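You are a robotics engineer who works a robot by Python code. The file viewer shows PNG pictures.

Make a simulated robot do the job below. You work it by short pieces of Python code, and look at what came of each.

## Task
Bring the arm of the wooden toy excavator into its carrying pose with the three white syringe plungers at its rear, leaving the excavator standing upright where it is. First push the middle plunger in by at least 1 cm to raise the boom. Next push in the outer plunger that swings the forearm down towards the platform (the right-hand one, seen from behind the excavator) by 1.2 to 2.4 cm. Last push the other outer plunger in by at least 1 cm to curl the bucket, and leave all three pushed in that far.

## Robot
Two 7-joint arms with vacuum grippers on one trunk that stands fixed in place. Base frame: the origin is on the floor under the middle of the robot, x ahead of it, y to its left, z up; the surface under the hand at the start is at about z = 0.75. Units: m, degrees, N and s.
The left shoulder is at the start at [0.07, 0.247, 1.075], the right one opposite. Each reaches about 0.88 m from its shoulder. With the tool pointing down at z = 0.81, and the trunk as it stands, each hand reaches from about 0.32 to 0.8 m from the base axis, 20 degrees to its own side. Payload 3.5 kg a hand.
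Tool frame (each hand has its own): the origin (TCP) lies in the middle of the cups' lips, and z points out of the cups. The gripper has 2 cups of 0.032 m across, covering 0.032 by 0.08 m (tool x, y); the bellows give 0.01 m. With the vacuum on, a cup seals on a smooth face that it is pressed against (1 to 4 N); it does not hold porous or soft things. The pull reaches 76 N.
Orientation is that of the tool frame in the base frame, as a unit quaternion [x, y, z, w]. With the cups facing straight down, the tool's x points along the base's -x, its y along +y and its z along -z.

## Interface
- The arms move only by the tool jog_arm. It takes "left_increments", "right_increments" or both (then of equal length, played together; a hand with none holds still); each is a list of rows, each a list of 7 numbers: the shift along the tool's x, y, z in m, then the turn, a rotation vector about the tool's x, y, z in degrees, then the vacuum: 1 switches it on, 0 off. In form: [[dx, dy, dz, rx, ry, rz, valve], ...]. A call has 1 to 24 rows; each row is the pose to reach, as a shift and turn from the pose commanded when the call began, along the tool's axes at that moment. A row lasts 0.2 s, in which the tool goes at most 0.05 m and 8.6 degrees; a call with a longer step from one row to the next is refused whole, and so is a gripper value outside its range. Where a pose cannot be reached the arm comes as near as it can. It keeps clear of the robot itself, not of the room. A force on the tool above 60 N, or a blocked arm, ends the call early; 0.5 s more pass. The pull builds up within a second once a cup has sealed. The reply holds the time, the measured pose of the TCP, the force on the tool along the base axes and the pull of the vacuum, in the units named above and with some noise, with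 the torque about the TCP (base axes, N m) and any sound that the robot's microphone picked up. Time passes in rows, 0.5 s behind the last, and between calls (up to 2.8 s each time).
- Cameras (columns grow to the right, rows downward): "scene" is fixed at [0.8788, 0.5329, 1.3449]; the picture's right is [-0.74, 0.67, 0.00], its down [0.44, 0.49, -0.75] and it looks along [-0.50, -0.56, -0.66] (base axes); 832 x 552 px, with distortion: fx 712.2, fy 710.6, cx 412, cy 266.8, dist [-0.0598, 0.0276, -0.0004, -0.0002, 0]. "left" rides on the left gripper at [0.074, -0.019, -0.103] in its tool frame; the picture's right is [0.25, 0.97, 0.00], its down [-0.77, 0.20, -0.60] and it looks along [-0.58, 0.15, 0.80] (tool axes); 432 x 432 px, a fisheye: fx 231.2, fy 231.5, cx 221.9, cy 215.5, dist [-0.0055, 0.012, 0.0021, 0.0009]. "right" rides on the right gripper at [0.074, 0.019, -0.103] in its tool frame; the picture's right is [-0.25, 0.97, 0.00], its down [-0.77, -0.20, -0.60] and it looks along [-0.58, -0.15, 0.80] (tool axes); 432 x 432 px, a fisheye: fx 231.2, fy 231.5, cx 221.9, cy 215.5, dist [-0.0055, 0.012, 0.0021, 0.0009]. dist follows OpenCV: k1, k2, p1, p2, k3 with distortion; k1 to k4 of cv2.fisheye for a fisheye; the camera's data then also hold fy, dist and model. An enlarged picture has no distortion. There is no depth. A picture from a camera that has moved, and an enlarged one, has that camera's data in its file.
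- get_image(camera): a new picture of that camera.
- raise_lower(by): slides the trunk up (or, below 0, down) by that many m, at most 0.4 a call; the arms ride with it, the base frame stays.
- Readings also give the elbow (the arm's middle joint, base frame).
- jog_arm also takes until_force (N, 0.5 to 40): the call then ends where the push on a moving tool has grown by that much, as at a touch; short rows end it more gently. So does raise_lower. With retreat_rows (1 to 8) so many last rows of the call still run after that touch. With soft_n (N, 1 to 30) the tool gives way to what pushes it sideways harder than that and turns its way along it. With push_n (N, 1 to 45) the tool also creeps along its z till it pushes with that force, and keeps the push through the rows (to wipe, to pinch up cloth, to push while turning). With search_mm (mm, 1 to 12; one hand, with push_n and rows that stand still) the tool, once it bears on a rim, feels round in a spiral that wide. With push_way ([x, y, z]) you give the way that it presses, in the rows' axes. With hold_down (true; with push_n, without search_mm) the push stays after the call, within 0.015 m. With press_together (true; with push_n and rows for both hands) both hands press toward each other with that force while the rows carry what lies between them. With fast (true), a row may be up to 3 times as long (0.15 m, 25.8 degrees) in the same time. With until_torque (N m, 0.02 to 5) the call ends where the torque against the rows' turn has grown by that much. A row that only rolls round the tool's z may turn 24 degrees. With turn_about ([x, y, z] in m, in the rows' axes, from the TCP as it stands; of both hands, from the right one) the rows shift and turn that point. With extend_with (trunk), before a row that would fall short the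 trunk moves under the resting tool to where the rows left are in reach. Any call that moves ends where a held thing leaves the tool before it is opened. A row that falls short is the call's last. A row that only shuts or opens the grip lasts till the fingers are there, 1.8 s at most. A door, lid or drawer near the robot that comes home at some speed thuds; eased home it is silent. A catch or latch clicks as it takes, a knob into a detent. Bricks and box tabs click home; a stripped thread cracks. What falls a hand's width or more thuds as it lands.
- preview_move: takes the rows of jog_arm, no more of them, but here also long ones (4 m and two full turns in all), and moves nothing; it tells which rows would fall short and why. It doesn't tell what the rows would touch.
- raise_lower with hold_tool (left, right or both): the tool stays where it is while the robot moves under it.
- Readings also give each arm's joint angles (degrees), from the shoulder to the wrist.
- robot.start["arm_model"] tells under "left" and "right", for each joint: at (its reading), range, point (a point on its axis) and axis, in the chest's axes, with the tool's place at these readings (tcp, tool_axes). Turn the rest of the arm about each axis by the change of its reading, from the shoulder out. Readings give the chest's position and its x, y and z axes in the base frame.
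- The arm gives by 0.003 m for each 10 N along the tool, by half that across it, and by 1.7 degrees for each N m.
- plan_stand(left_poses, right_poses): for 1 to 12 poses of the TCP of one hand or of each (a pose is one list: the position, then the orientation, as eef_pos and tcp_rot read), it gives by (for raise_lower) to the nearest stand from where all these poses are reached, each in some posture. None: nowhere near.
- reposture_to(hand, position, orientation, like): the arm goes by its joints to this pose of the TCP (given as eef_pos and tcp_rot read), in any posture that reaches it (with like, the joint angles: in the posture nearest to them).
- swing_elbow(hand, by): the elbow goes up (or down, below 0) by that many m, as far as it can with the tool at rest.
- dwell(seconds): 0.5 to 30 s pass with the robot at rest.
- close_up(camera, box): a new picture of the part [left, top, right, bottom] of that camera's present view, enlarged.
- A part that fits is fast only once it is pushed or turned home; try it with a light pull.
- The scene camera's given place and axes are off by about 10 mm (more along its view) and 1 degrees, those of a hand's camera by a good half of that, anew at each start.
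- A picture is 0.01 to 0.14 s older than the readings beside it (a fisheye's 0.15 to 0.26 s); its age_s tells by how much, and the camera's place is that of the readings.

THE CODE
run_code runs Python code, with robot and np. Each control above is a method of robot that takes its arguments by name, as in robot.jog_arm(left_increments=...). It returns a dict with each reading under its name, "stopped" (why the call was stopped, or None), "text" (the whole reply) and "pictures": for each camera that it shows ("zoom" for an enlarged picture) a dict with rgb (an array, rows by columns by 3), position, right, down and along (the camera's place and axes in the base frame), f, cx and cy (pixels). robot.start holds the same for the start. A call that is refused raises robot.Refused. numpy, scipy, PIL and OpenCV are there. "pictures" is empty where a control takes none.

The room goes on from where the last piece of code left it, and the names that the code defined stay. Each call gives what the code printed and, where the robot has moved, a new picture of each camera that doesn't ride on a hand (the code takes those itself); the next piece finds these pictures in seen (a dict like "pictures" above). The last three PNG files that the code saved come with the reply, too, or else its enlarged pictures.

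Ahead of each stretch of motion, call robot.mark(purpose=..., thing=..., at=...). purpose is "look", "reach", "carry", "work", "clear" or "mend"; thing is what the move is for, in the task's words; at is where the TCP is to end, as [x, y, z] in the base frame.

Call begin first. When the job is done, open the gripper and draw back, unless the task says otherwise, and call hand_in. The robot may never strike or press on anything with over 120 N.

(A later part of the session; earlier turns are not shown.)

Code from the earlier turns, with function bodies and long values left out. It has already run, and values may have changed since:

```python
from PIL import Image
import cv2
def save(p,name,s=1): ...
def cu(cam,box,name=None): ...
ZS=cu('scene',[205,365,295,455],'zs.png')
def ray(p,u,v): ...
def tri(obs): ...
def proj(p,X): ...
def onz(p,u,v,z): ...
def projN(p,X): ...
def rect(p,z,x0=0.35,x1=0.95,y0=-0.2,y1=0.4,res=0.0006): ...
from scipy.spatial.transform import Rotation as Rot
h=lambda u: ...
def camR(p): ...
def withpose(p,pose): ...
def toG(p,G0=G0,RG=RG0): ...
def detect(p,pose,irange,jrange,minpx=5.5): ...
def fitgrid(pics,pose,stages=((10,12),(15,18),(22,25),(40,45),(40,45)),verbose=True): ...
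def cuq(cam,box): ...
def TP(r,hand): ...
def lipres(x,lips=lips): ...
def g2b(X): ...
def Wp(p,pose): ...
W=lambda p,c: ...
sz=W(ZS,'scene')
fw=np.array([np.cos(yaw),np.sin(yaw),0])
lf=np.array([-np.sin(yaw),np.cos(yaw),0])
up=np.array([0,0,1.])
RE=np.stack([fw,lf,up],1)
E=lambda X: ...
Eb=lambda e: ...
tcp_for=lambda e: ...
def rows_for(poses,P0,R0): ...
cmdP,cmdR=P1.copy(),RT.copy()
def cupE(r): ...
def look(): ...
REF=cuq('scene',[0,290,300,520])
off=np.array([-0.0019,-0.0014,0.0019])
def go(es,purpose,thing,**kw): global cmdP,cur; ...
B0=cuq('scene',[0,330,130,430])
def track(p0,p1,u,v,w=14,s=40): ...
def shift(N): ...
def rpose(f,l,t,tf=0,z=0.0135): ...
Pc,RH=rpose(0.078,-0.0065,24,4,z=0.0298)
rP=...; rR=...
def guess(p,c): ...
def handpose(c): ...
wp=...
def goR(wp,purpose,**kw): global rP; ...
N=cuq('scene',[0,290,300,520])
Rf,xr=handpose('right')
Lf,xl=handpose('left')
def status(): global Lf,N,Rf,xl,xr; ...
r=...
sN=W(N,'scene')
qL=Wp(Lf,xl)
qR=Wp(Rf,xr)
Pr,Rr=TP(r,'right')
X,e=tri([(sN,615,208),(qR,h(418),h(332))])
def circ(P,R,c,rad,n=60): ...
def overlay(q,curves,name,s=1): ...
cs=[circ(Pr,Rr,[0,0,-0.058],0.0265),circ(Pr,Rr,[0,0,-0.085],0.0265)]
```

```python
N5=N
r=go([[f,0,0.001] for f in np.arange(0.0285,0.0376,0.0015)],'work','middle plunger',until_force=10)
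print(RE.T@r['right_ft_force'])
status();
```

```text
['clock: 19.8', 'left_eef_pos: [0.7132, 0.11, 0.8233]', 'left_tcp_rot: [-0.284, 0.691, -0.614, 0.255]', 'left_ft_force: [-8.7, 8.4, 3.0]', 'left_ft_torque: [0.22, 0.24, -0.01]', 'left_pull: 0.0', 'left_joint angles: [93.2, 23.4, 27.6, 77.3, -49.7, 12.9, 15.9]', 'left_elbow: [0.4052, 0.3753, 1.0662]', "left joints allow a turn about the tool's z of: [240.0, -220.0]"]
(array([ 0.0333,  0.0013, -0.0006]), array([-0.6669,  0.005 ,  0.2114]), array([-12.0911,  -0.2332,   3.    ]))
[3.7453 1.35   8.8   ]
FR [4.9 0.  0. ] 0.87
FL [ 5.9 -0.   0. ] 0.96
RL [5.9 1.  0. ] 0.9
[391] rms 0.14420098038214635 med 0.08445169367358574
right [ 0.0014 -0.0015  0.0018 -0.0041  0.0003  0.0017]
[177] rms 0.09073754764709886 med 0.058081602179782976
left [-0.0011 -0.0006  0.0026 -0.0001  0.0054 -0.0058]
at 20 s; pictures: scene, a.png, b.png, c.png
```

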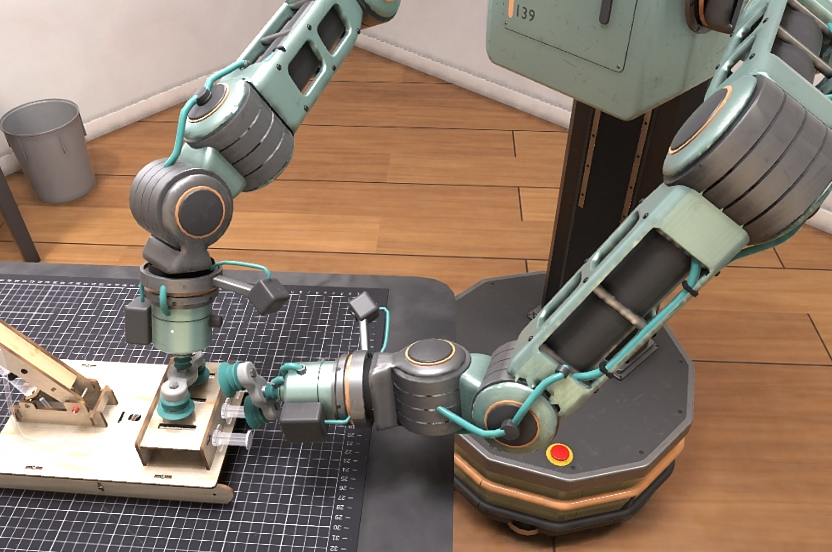

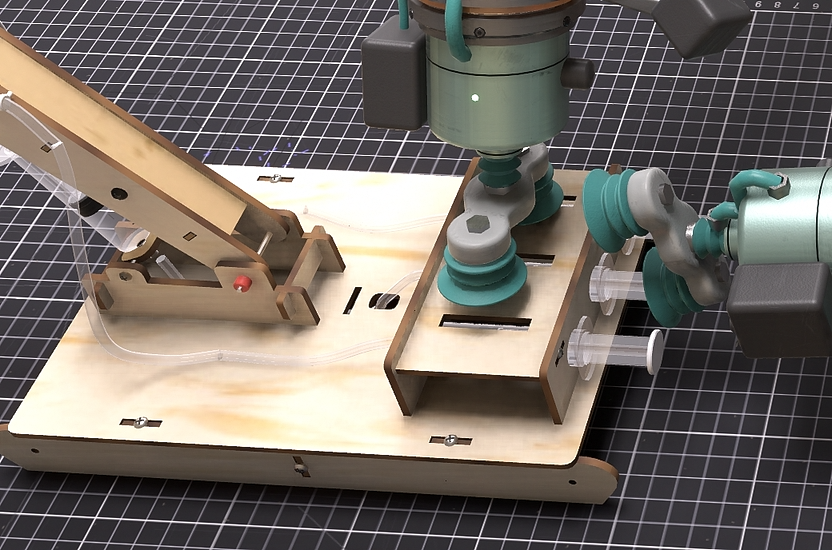

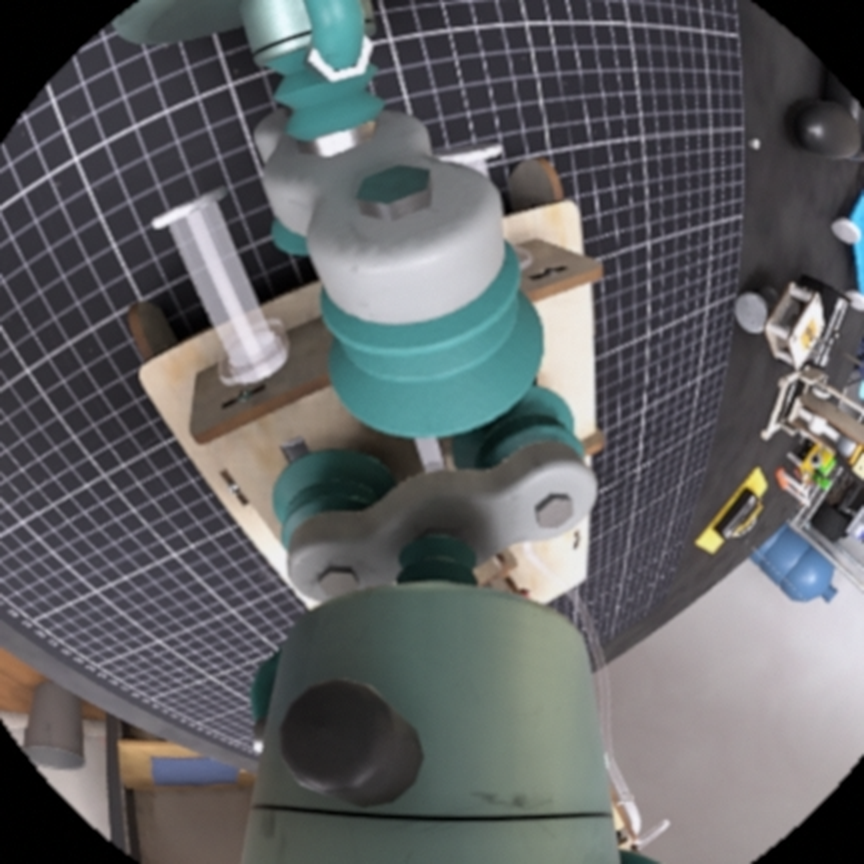

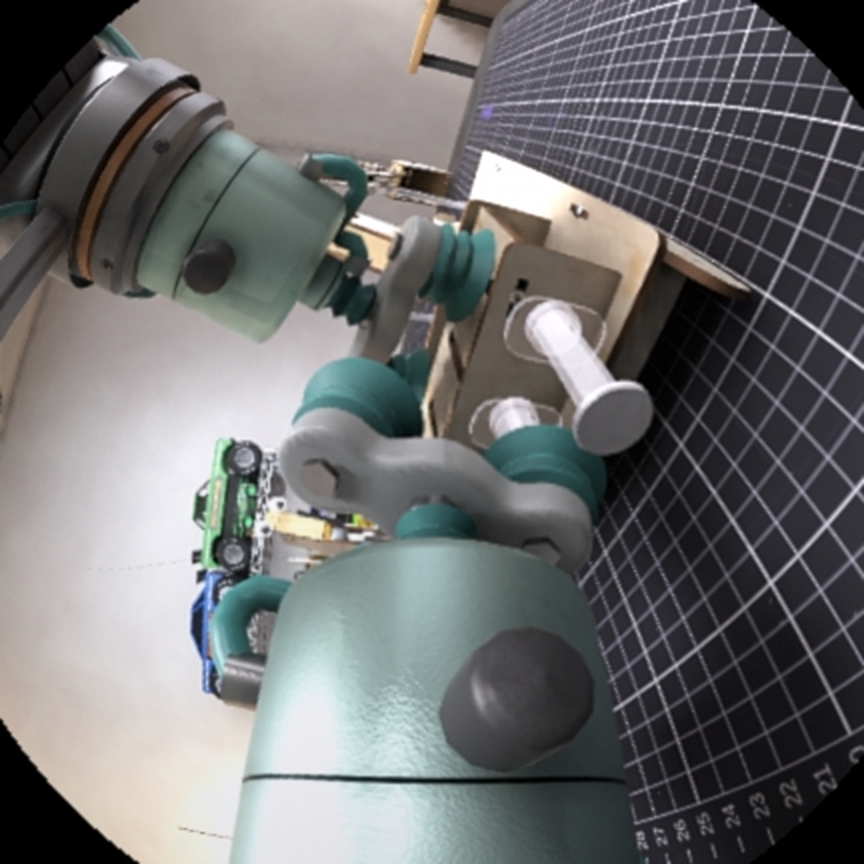

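```python
def onl(q,u,v,l):
    o,d=ray(q,u,v);o=E(o);d=RE.T@d;return o+d*(l-o[1])/d[1]
def boom(Np,guessuv=None):
    q=W(REF,'scene')
    a,b,c=track(REF,Np,256,285,w=10);piv=onl(q,a,b,0.022)
    a2,b2,c2=track(REF,Np,131,195,w=11,s=60);s=onl(q,a2,b2,0.017)
    d=s-piv;return piv,s,np.hypot(d[0],d[2]),np.degrees(np.arctan2(d[2],d[0])),c,c2
for p in (REF,N5,N): print(boom(p))
print(E(rP))
for e in ([0.078,0.006,0.0],[0.078,0.006,-0.003],[0.078,0.007,-0.003],[0.077,0.007,-0.005],[0.078,0.008,-0.003]):
    print(e,robot.preview_move(right_increments=rows_for([(rP+(Eb(e)-rP)*k/5,RH) for k in range(1,6)],rP,rR))['text'])
save(cuq('scene',[0,330,130,430]),'a.png');save(B0,'b.png');save(cuq('scene',[140,340,300,450]),'c.png')
```

```text
(array([0.1676, 0.022 , 0.0168]), array([0.2035, 0.017 , 0.0611]), np.float64(0.057025409862737644), np.float64(51.015242885843065), np.float32(1.0), np.float32(1.0))
(array([0.1716, 0.022 , 0.0165]), array([0.2077, 0.017 , 0.0608]), np.float64(0.057129424851393815), np.float64(50.77392417047205), np.float32(0.9627983), np.float32(0.9766774))
(array([0.1733, 0.022 , 0.0165]), array([0.2082, 0.017 , 0.0618]), np.float64(0.05712989020891283), np.float64(52.418366767470886), np.float32(0.92693377), np.float32(0.9699397))
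[0.0785 0.006  0.005 ]
[0.078, 0.006, 0.0] every row is in reach
[0.078, 0.006, -0.003] every row is in reach
[0.078, 0.007, -0.003] every row is in reach
[0.077, 0.007, -0.005] every row is in reach
[0.078, 0.008, -0.003] every row is in reach
at 20 s; pictures: scene, a.png, b.png, c.png
```

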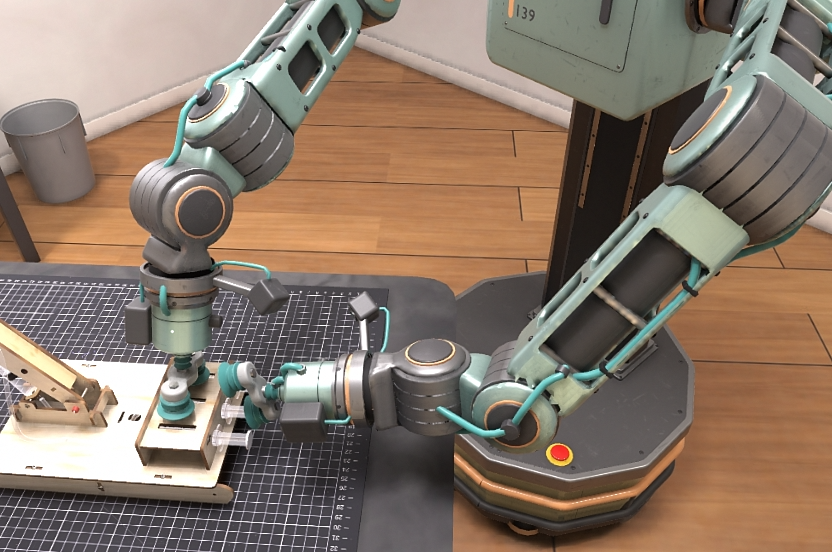

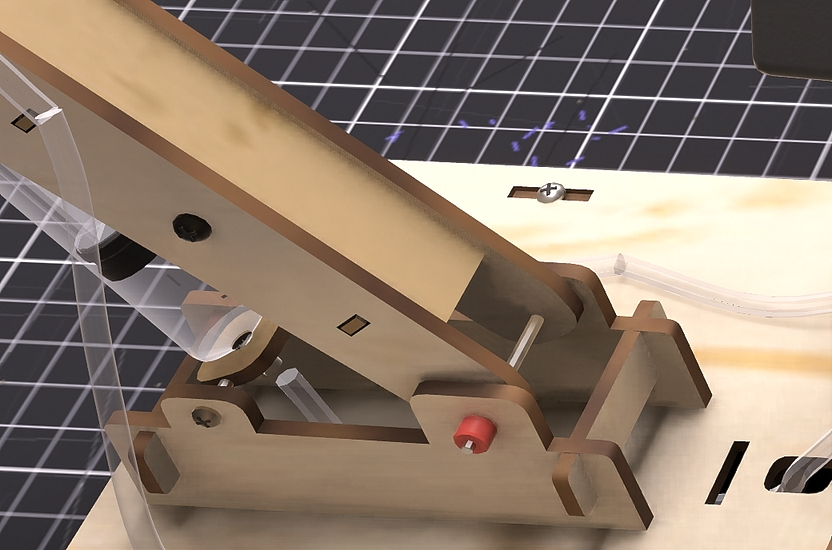

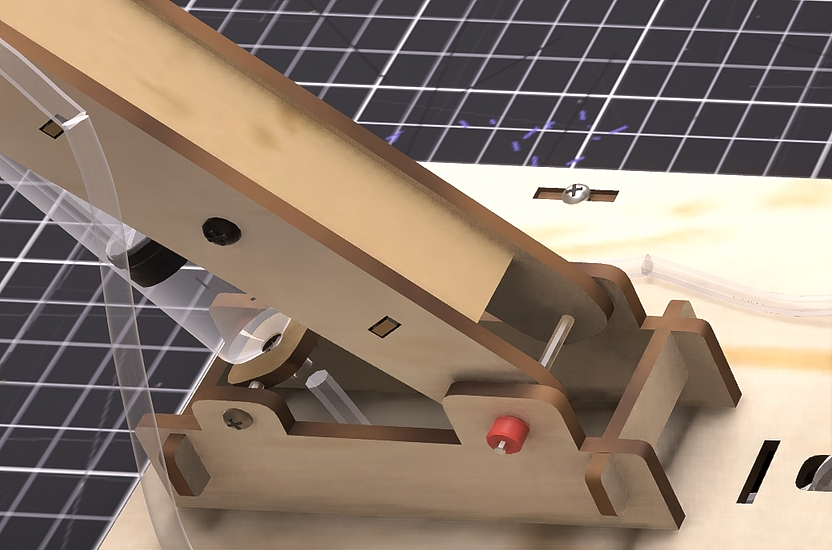

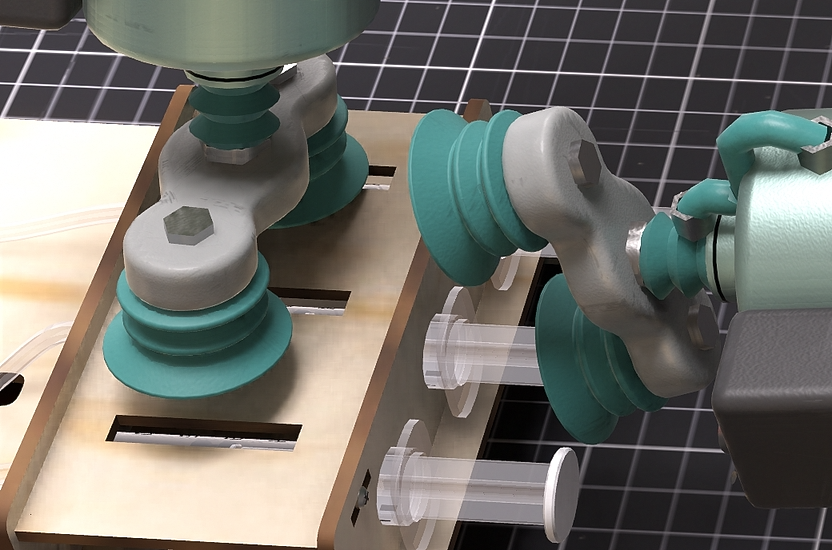

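```python
e0=E(rP);e1=np.array([0.0775,0.007,-0.002])
r=goR([e0+(e1-e0)*k/4 for k in range(1,5)],'work')
if 16<r['right_ft_force'][2]<35:
    r=go([[f,0,0.001] for f in np.arange(0.039,0.0451,0.001)],'work','middle plunger',until_force=10)
    print(RE.T@r['right_ft_force'])
status();print(boom(N))
```

```text
clock: 20.7
left_eef_pos: [0.7131, 0.11, 0.8233]
left_tcp_rot: [-0.283, 0.692, -0.613, 0.255]
left_ft_force: [-7.9, 7.1, 2.1]
left_ft_torque: [0.16, 0.15, 0.0]
left_pull: 0.1
left_joint angles: [93.1, 23.4, 27.6, 77.2, -49.7, 12.8, 16.0]
left_elbow: [0.4031, 0.3771, 1.0675]
right_eef_pos: [0.7469, 0.0824, 0.8098]
right_tcp_rot: [0.367, 0.907, 0.174, 0.111]
right_ft_force: [7.8, 0.0, 19.9]
right_ft_torque: [-0.57, 0.76, 0.25]
right_pull: 0.0
right_joint angles: [92.9, -23.2, 23.4, 21.5, 22.7, -45.0, 44.0]
right_elbow: [0.3936, -0.0959, 1.0611]
right joints allow a turn about the tool's z of: [130.0, -240.0]
trunk travel left (down, up): [-0.571, 0.269]
chest position: [-0.0028, 0.0003, 1.0755]
chest axes: [[1.0, 0.0, 0.0027], [0.0, 1.0, -0.0008], [-0.0027, 0.0008, 1.0]]
None [0.0795 0.0056 0.0097] [ 5.5058  5.5251 19.9   ] (array([ 0.0332,  0.0013, -0.0006]), array([-0.7874,  0.0727,  0.352 ]), array([-10.6056,  -0.5842,   2.1   ]))
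['clock: 22.5', 'left_eef_pos: [0.7185, 0.104, 0.8223]', 'left_tcp_rot: [-0.284, 0.692, -0.613, 0.254]', 'left_ft_force: [-8.3, 8.6, 1.6]', 'left_ft_torque: [0.17, 0.18, 0.02]', 'left_pull: 0.0', 'left_joint angles: [92.8, 22.6, 28.1, 75.9, -49.0, 12.7, 16.8]', 'left_elbow: [0.4047, 0.3711, 1.0631]', "left joints allow a turn about the tool's z of: [250.0, -220.0]"]
(array([ 0.0413,  0.0008, -0.0016]), array([-0.8492,  0.0805,  0.2024]), array([-11.9505,   0.1913,   1.6   ]))
[ 5.3683  3.2621 20.2   ]
FR [ 5.3 -0.3  0. ] 0.92
FL [ 6.4 -0.3  0. ] 0.92
RL [6.5 0.8 0. ] 0.95
[382] rms 0.14403430222812882 med 0.08284651549363531
right [ 0.0002 -0.0001  0.002  -0.0046 -0.0016  0.0043]
[178] rms 0.09003700651358006 med 0.051244208875516506
left [-0.0007 -0.0004  0.0021 -0.0002  0.0038 -0.0052]
(array([0.1735, 0.022 , 0.0169]), array([0.2018, 0.017 , 0.0667]), np.float64(0.057263874251809205), np.float64(60.464368831435934), np.float32(0.9295999), np.float32(0.97430885))
at 23 s; pictures: scene, a.png, b.png, c.png
```

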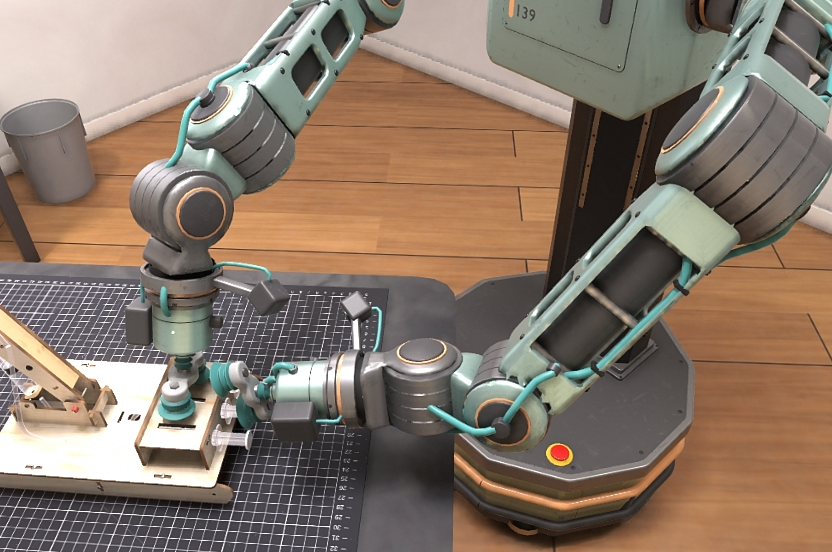

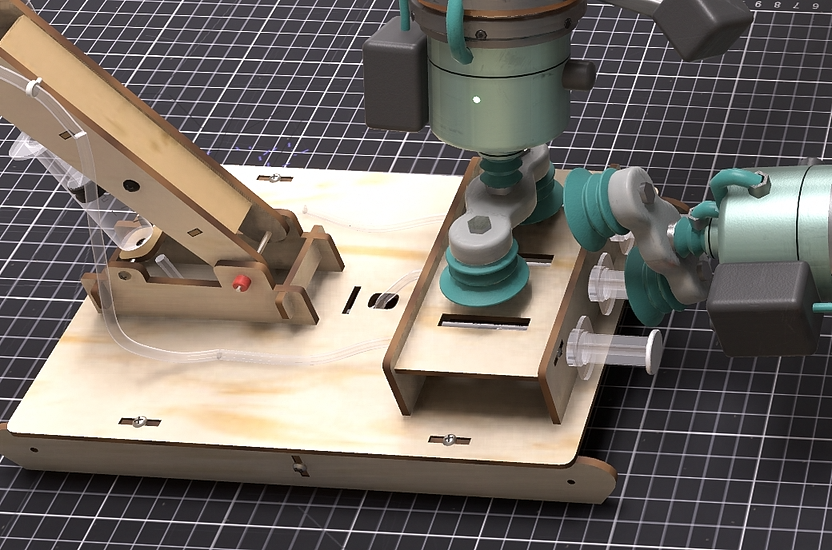

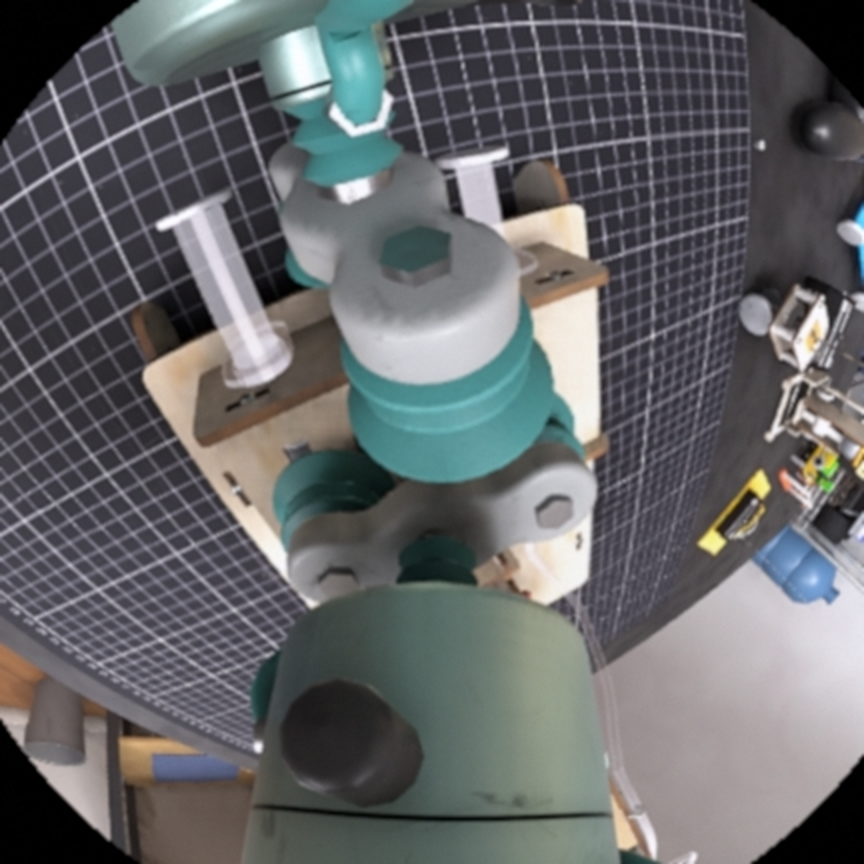

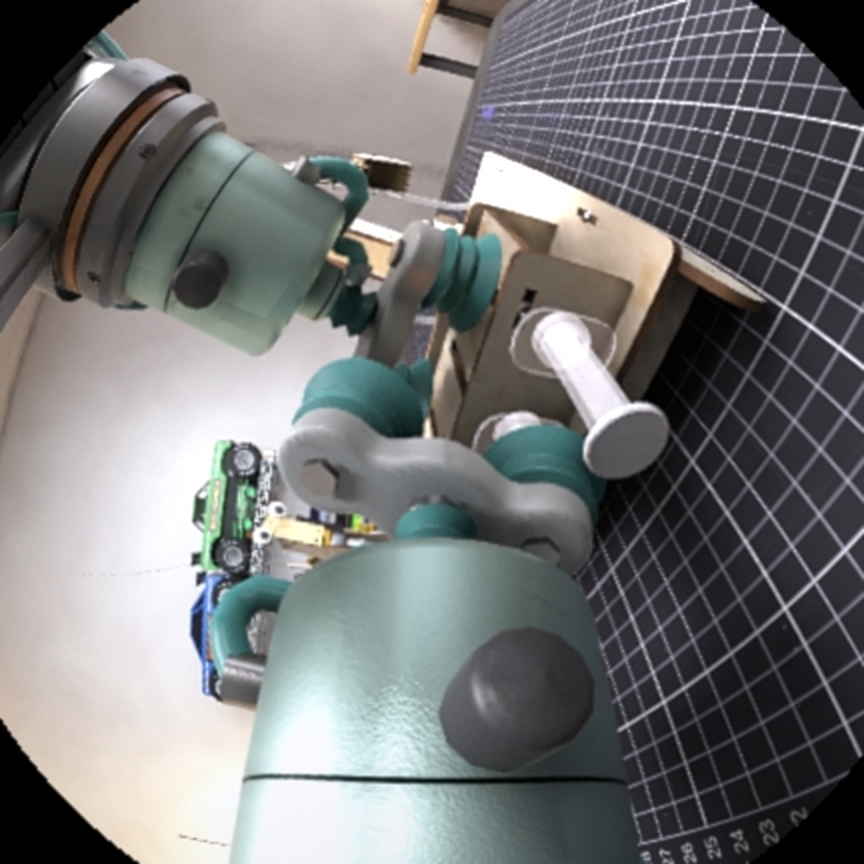

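```python
Z=cuq('scene',[190,355,300,450]);save(Z,'a.png');sZ=W(Z,'scene')
print('flange orig (ZS) top/bottom centre', onl(sz,321,275,0.0), 'collar face', onl(sz,326,275,0.0),'wall',onl(sz,290,275,0.0))
print('low cup',onl(W(N,'scene'),640,283,0.0))
```

```text
flange orig (ZS) top/bottom centre [0.0331 0.     0.0002] collar face [0.0323 0.     0.0002] wall [ 0.038   0.     -0.0002]
low cup [0.0252 0.     0.0001]
at 23 s; pictures: a.png
```

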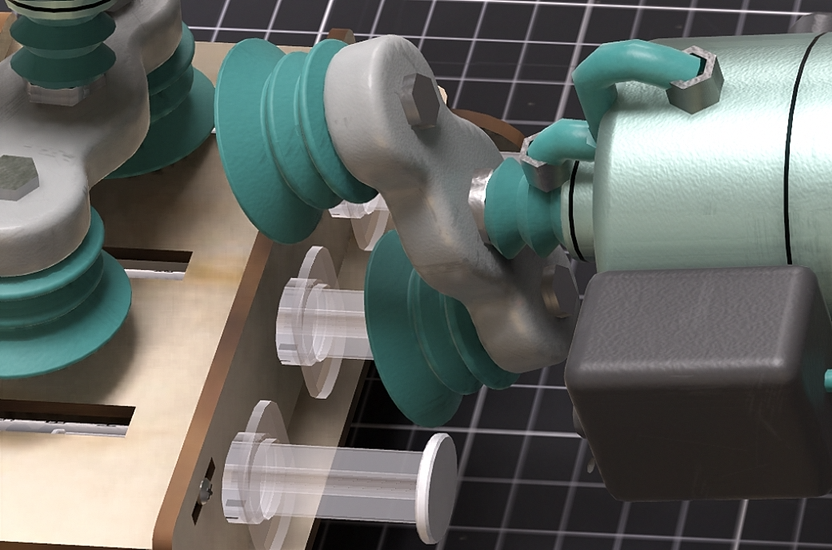

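```python
r=go([[f,0,0.001] for f in np.arange(0.046,0.0511,0.001)],'work','middle plunger',until_force=8)
print(RE.T@r['right_ft_force'])
status();print(boom(N))
```

```text
['clock: 24.0', 'left_eef_pos: [0.7221, 0.0999, 0.823]', 'left_tcp_rot: [-0.283, 0.692, -0.613, 0.255]', 'left_ft_force: [-7.8, 7.4, -0.6]', 'left_ft_torque: [0.14, 0.16, 0.06]', 'left_pull: 0.0', 'left_joint angles: [92.4, 22.0, 28.5, 74.7, -48.5, 12.6, 17.4]', 'left_elbow: [0.4067, 0.3641, 1.0628]', "left joints allow a turn about the tool's z of: [250.0, -220.0]"]
(array([ 0.0467,  0.0005, -0.0009]), array([-0.7874,  0.0727,  0.352 ]), array([-10.7475,  -0.3016,  -0.6   ]))
[ 4.9446  2.9785 18.6   ]
FR [ 5.4 -0.3  0. ] 0.92
FL [ 6.7 -0.4  0. ] 0.96
RL [6.7 0.8 0. ] 0.98
[373] rms 0.18518511906833612 med 0.08236550367794848
right [ 0.0001 -0.0001  0.002  -0.0048 -0.0016  0.0045]
[173] rms 0.08993289022145265 med 0.048413605751520095
left [-0.0001  0.0001  0.0016 -0.001   0.0036 -0.0052]
(array([0.1737, 0.022 , 0.0169]), array([0.1953, 0.017 , 0.07  ]), np.float64(0.057345001399082454), np.float64(67.8996926561296), np.float32(0.8972935), np.float32(0.9821712))
at 24 s; pictures: scene, a.png, b.png, c.png
```

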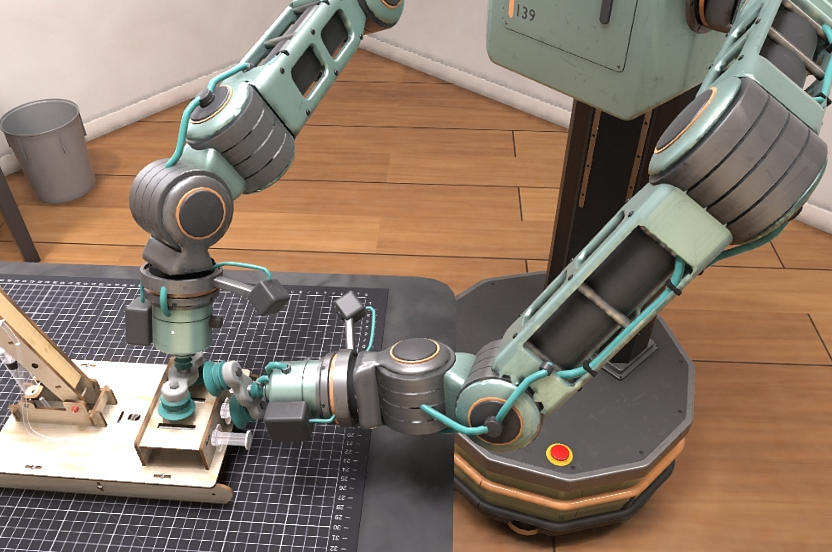

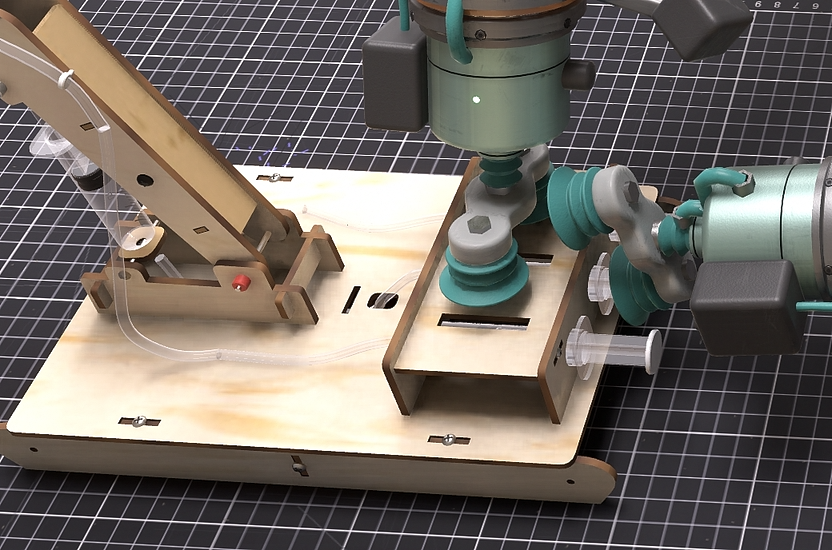

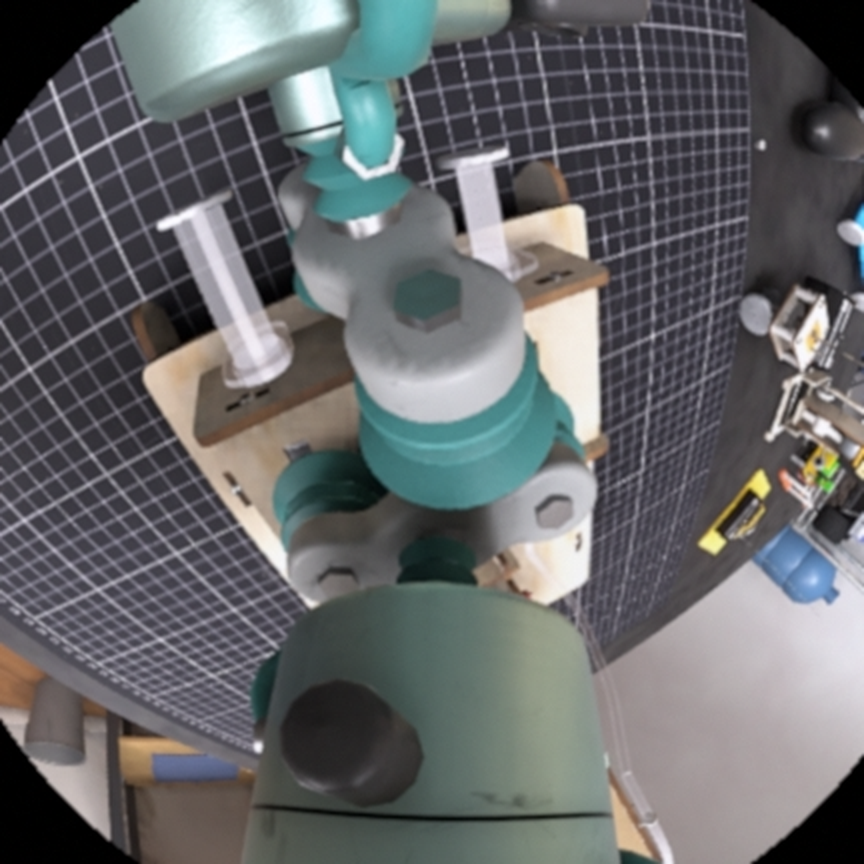

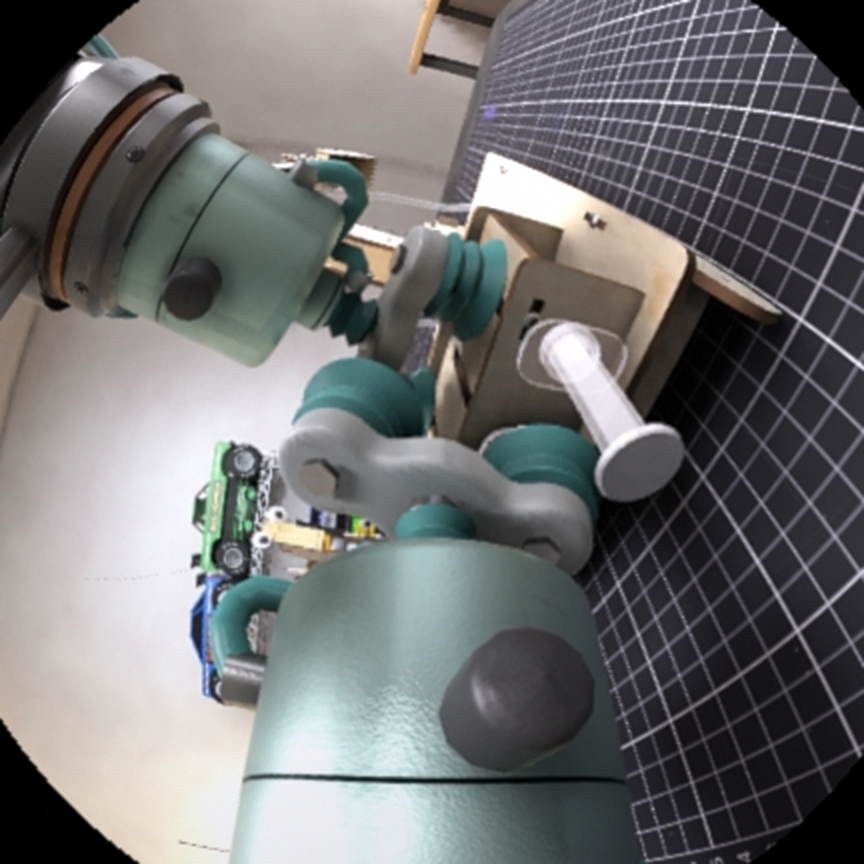

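```python
r=go([[f,0,z] for f,z in [(0.048,.001),(0.043,.001),(0.037,.001),(0.031,.001),(0.025,.001),(0.019,.001),(0.012,.001),(0.005,.001),(0.0,.001)]],'clear','middle plunger')
print(RE.T@r['right_ft_force'])
status();print(boom(N))
```

```text
['clock: 26.9', 'left_eef_pos: [0.6915, 0.1314, 0.8222]', 'left_tcp_rot: [-0.284, 0.687, -0.618, 0.255]', 'left_ft_force: [-0.6, -0.8, -0.3]', 'left_ft_torque: [-0.01, 0.02, -0.04]', 'left_pull: 0.1', 'left_joint angles: [94.1, 27.0, 25.5, 82.2, -53.3, 12.7, 12.4]', 'left_elbow: [0.3969, 0.3992, 1.0699]', "left joints allow a turn about the tool's z of: [210.0, -220.0]"]
(array([ 0.0031,  0.0009, -0.0018]), array([-0.0687,  0.018 , -0.0358]), array([ 0.1431, -0.9897, -0.3   ]))
[ 3.3201  1.915  20.2   ]
FR [ 5.4 -0.5  0. ] 0.87
FL [ 6.6 -0.5  0. ] 0.98
RL [6.6 0.7 0. ] 0.95
[377] rms 0.1436935594327727 med 0.08730474040909542
right [ 0.0009 -0.0013  0.0014 -0.0033 -0.0004  0.0042]
[193] rms 0.08524675248292893 med 0.04693003652462835
left [-0.0004 -0.0007  0.0029  0.0004  0.0054 -0.0028]
(array([0.1735, 0.022 , 0.0171]), array([0.1951, 0.017 , 0.0701]), np.float64(0.05720576660318505), np.float64(67.86010362977876), np.float32(0.9227704), np.float32(0.94530696))
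at 27 s; pictures: scene, a.png, b.png, c.png
```

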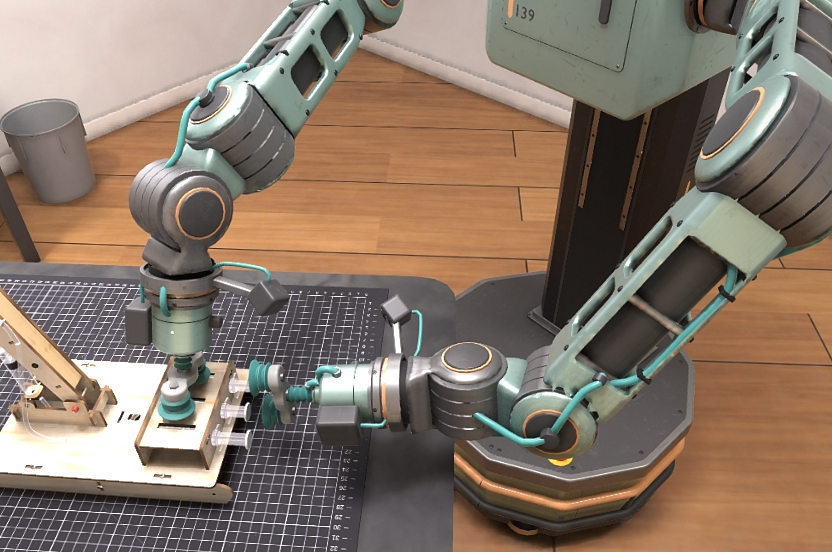

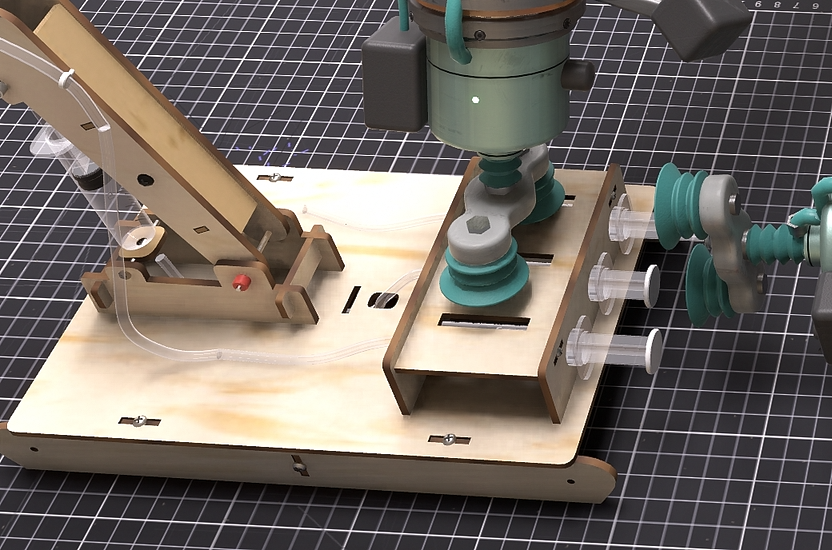

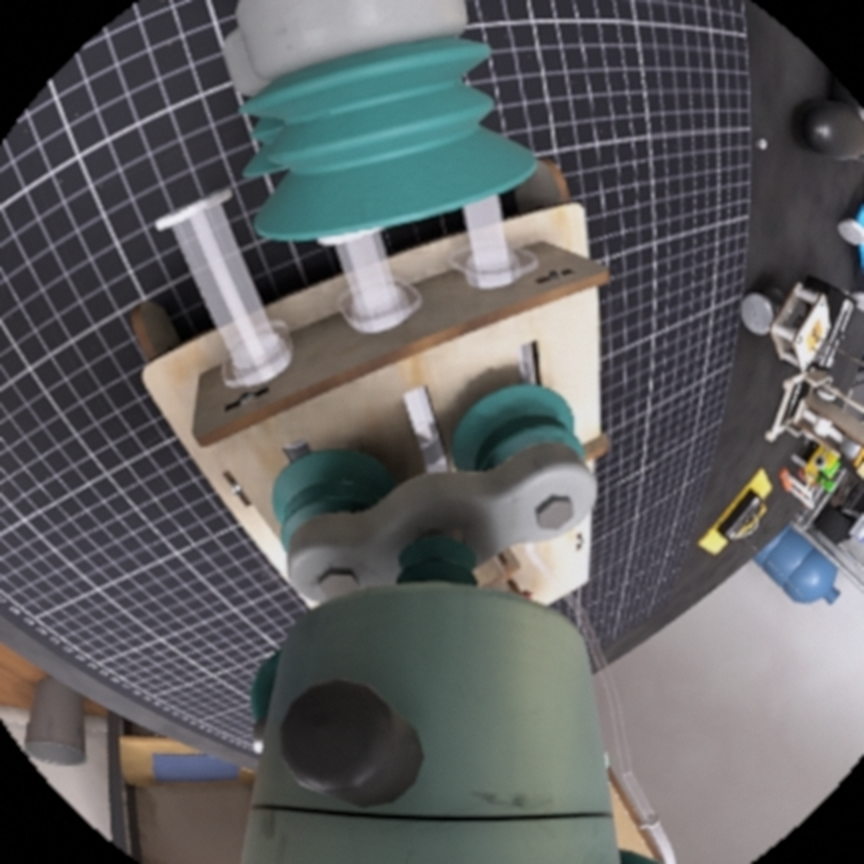

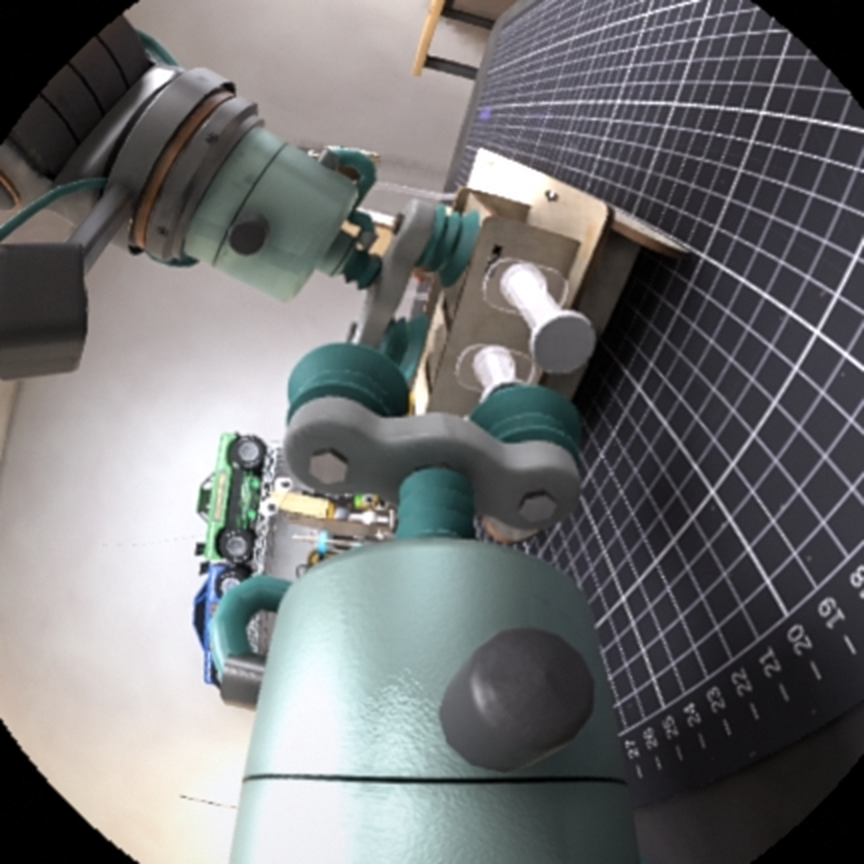

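```python
def travel():
    Z=cuq('scene',[205,365,295,455]);out={}
    a,b,c=track(ZS,Z,207,453,w=22,s=70);dw=onl(sz,a,b,0.046)-onl(sz,207,453,0.046);print('wall screw L',(dw*1000).round(1),c)
    a,b,c=track(ZS,Z,337,48,w=20,s=70);dw2=onl(sz,a,b,-0.04)-onl(sz,337,48,-0.04);print('wall screw R',(dw2*1000).round(1),c)
    return Z
Z=travel();save(Z,'a.png')
qL=Wp(Lf,xl);qR=Wp(Rf,xr)
X,e=tri([(qL,h(562),h(342)),(qR,h(193),h(205))]);print('capA',E(X),e)
print('cam R',E(qR['position']),'TCP R',E(r['right_eef_pos']))
# corners of right camera housing
S=robot.get_image(camera='scene')['pictures']['scene']
ZC=cuq('scene',[200,260,340,370]);save(ZC,'b.png')
```

```text
wall screw L [ 6.8  0.  -1.4] 0.92949826
wall screw R [ 6.1 -0.  -1.1] 0.8315787
capA [ 0.0023 -0.0295  0.0005] [np.float64(0.2), np.float64(0.2)]
cam R [-0.0017 -0.0156  0.102 ] TCP R [0.0795 0.0043 0.0091]
at 27 s; pictures: a.png, b.png
```

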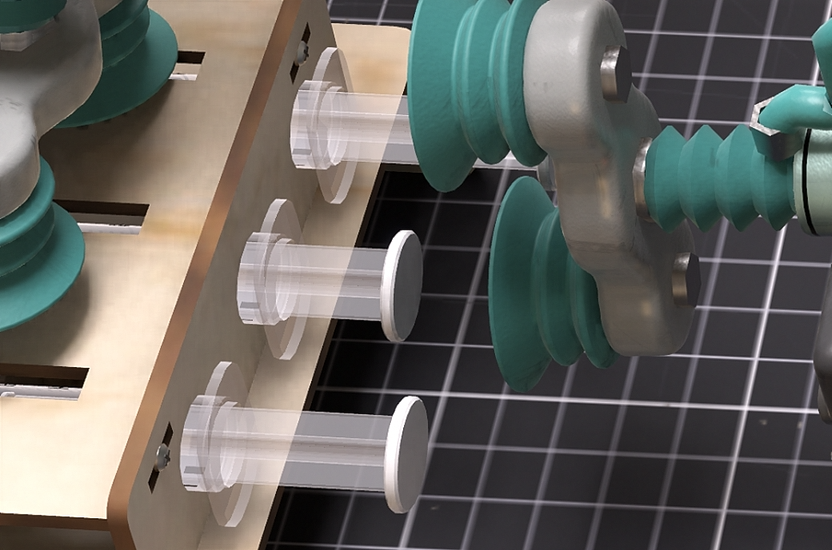

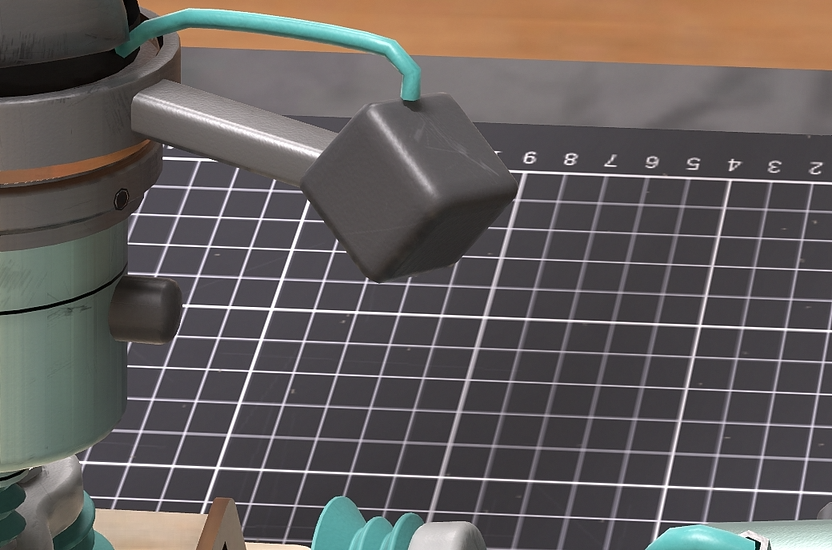

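```python
def ori(pitch,roll):
    t=np.radians(pitch);z=fw*np.cos(t)-up*np.sin(t);x=-lf;R=np.stack([x,np.cross(z,x),z],1)
    return R@Rot.from_euler('z',-roll,degrees=True).as_matrix()
print(RE.T@ori(6,25))
def mk(es): 
    out=[]
    for f,l,z,p,ro in es:
        R=ori(p,ro);out.append((Eb(np.array([f,l,z])-off)-0.024*R[:,1],R))
    return out
def go2(es,purpose,thing,**kw):
    global cmdP,cmdR
    poses=mk(es)
    robot.mark(purpose=purpose,thing=thing,at=[float(v) for v in poses[-1][0]])
    r=robot.jog_arm(left_increments=rows_for(poses,cmdP,cmdR),**kw)
    if r['stopped']:
        print('STOPPED',r['stopped']);cmdP,cmdR=TP(r,'left')
    else: cmdP,cmdR=poses[-1]
    print([l for l in r['text'].split('\n') if not l.startswith(('right','chest','trunk'))]);print(cupE(r),'right F',RE.T@r['right_ft_force']);return r
lA=-0.0298
ea=[(-0.005,-0.001,.001,6,0),(-0.009,-0.005,.001,6,3),(-0.010,-0.012,.001,6,9),(-0.010,-0.020,.001,6,16),(-0.009,-0.027,.001,6,22),(-0.006,lA,.001,6,25),(-0.003,lA,.001,6,25)]
tx=robot.preview_move(left_increments=rows_for(mk(ea+[(f,lA,.001,6,25) for f in (0.02,0.04,0.045,0.052)]),cmdP,cmdR))['text'];print(tx)
if tx.startswith('every') and (RE.T@ori(6,25))[2,0]>0:
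    r=go2(ea,'reach','right-hand outer plunger')
    status()
```

```text
[[ 0.0442 -0.0947  0.9945]
 [-0.9063 -0.4226  0.    ]
 [ 0.4203 -0.9013 -0.1045]]
every row is in reach
['clock: 28.8', 'left_eef_pos: [0.6752, 0.1206, 0.8196]', 'left_tcp_rot: [0.424, -0.61, 0.659, -0.118]', 'left_ft_force: [0.7, -0.7, 0.7]', 'left_ft_torque: [0.02, 0.0, 0.04]', 'left_pull: 0.1', 'left_joint angles: [92.4, 29.6, 30.7, 86.9, -50.6, 13.0, 31.1]', 'left_elbow: [0.3882, 0.4105, 1.0613]', "left joints allow a turn about the tool's z of: [230.0, -160.0]"]
(array([-0.0005, -0.0283, -0.0022]), array([  0.0607,  -0.0424, -24.6564]), array([0.9899, 0.0017, 0.7   ])) right F [ 2.8257  1.5606 21.3   ]
FR [ 5.2 -0.6  0. ] 0.86
FL [ 6.5 -0.6  0. ] 0.97
RL [6.5 0.6 0. ] 0.9
[374] rms 0.1408790461106482 med 0.08119128150957522
right [ 0.001  -0.0012  0.0013 -0.0032 -0.0005  0.0038]
[185] rms 0.10230886273587696 med 0.05219551365402708
left [ 0.0003  0.0006  0.0014 -0.0023  0.0057 -0.0057]
at 29 s; pictures: scene, a.png, b.png, c.png
```

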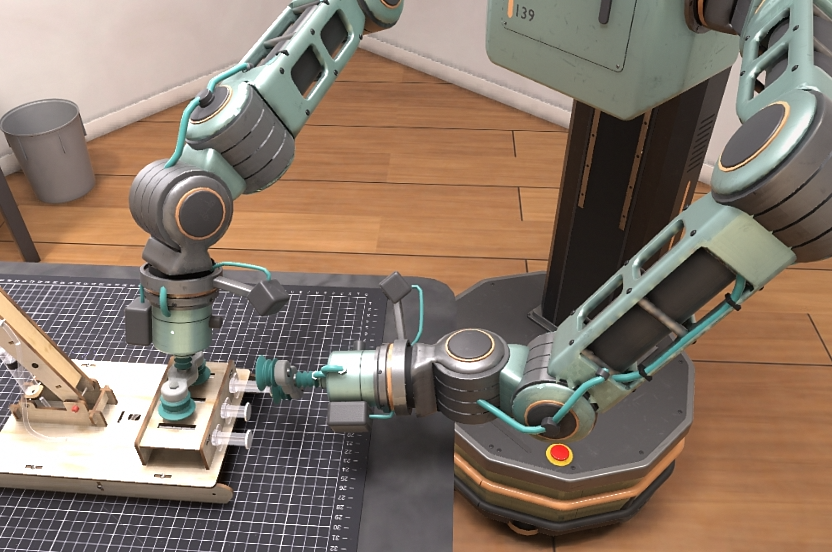

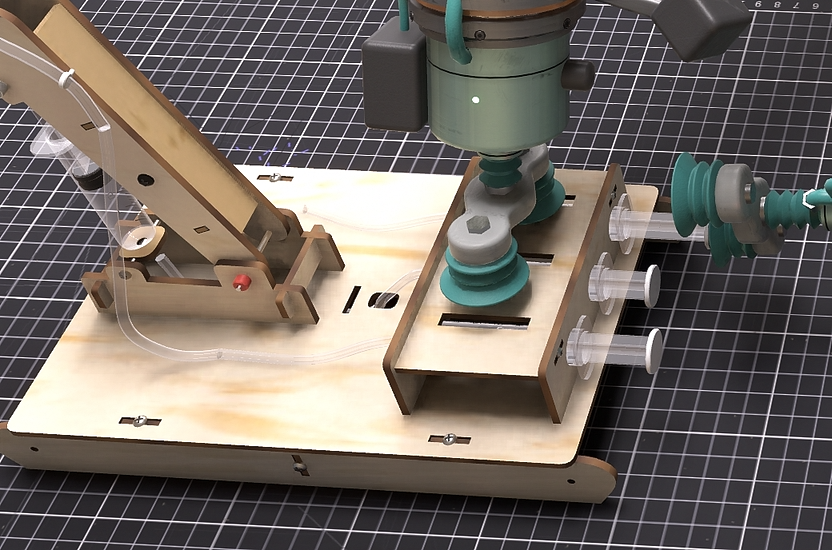

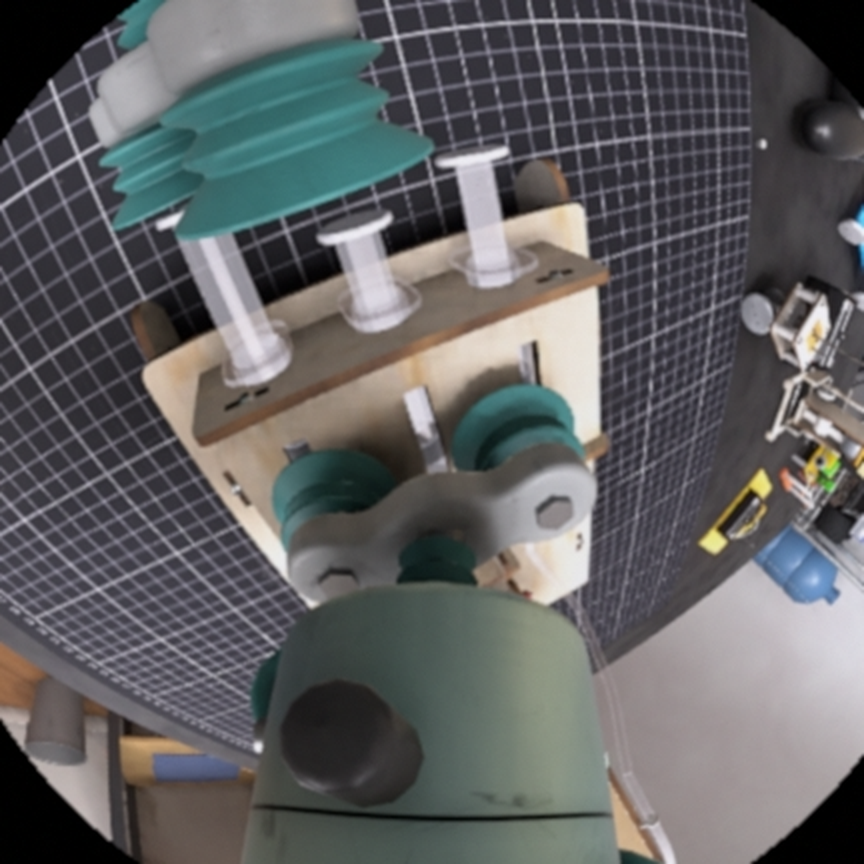

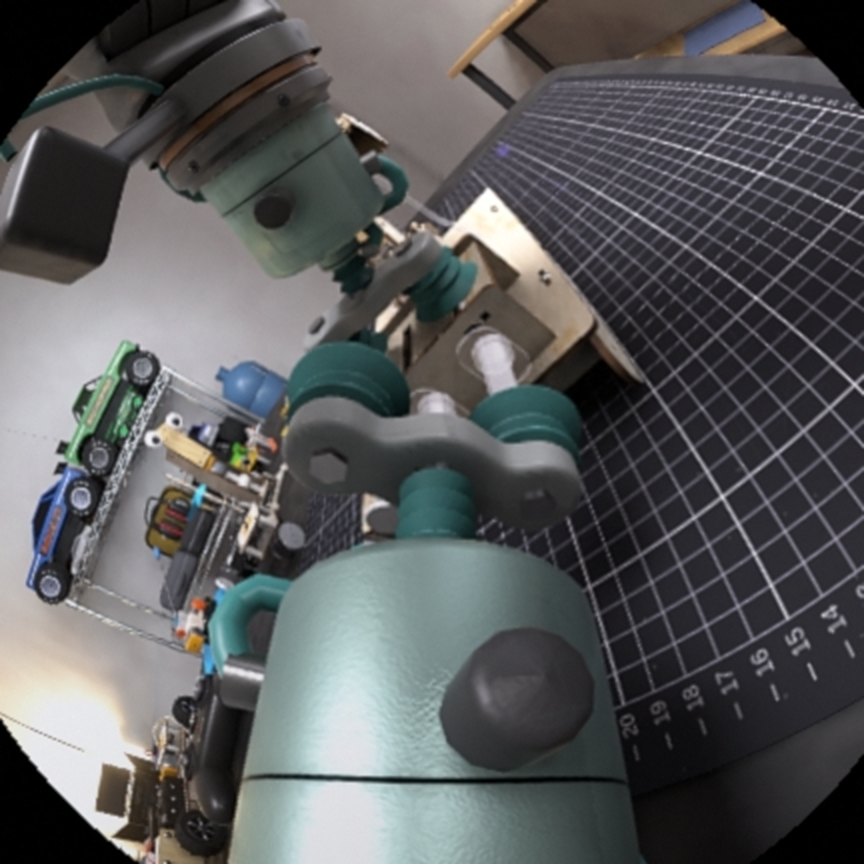

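```python
fs=[0.001,0.005,0.009,0.012,0.015,0.018]+list(np.arange(0.020,0.0341,0.002))+[0.035]
r=go2([(f,lA,.001,6,25) for f in fs],'work','right-hand outer plunger',until_force=20)
status();
ZA=cuq('scene',[205,345,295,435]);save(ZA,'a.png')
```

```text
['clock: 32.1', 'left_eef_pos: [0.6996, 0.0952, 0.82]', 'left_tcp_rot: [0.425, -0.611, 0.658, -0.117]', 'left_ft_force: [-6.5, 3.7, -0.4]', 'left_ft_torque: [0.06, 0.08, 0.0]', 'left_pull: 0.1', 'left_joint angles: [91.1, 25.5, 33.1, 80.8, -47.4, 13.0, 35.2]', 'left_elbow: [0.3986, 0.3841, 1.0562]', "left joints allow a turn about the tool's z of: [260.0, -190.0]"]
(array([ 0.0347, -0.0289, -0.0018]), array([ -0.1523,  -0.0377, -24.7397]), array([-7.209 , -1.9925, -0.4   ])) right F [ 3.6708  3.5419 20.2   ]
FR [ 5.2 -0.6  0. ] 0.88
FL [ 6.5 -0.7  0. ] 0.95
RL [6.5 0.5 0. ] 0.9
[381] rms 0.14055670568294187 med 0.08446156278225203
right [ 0.0009 -0.0012  0.0014 -0.0034 -0.0005  0.0043]
[188] rms 0.095719639444082 med 0.05827409042173315
left [-0.0009  0.0007  0.0022  0.0005  0.0056 -0.0058]
at 32 s; pictures: scene, b.png, c.png, a.png
```

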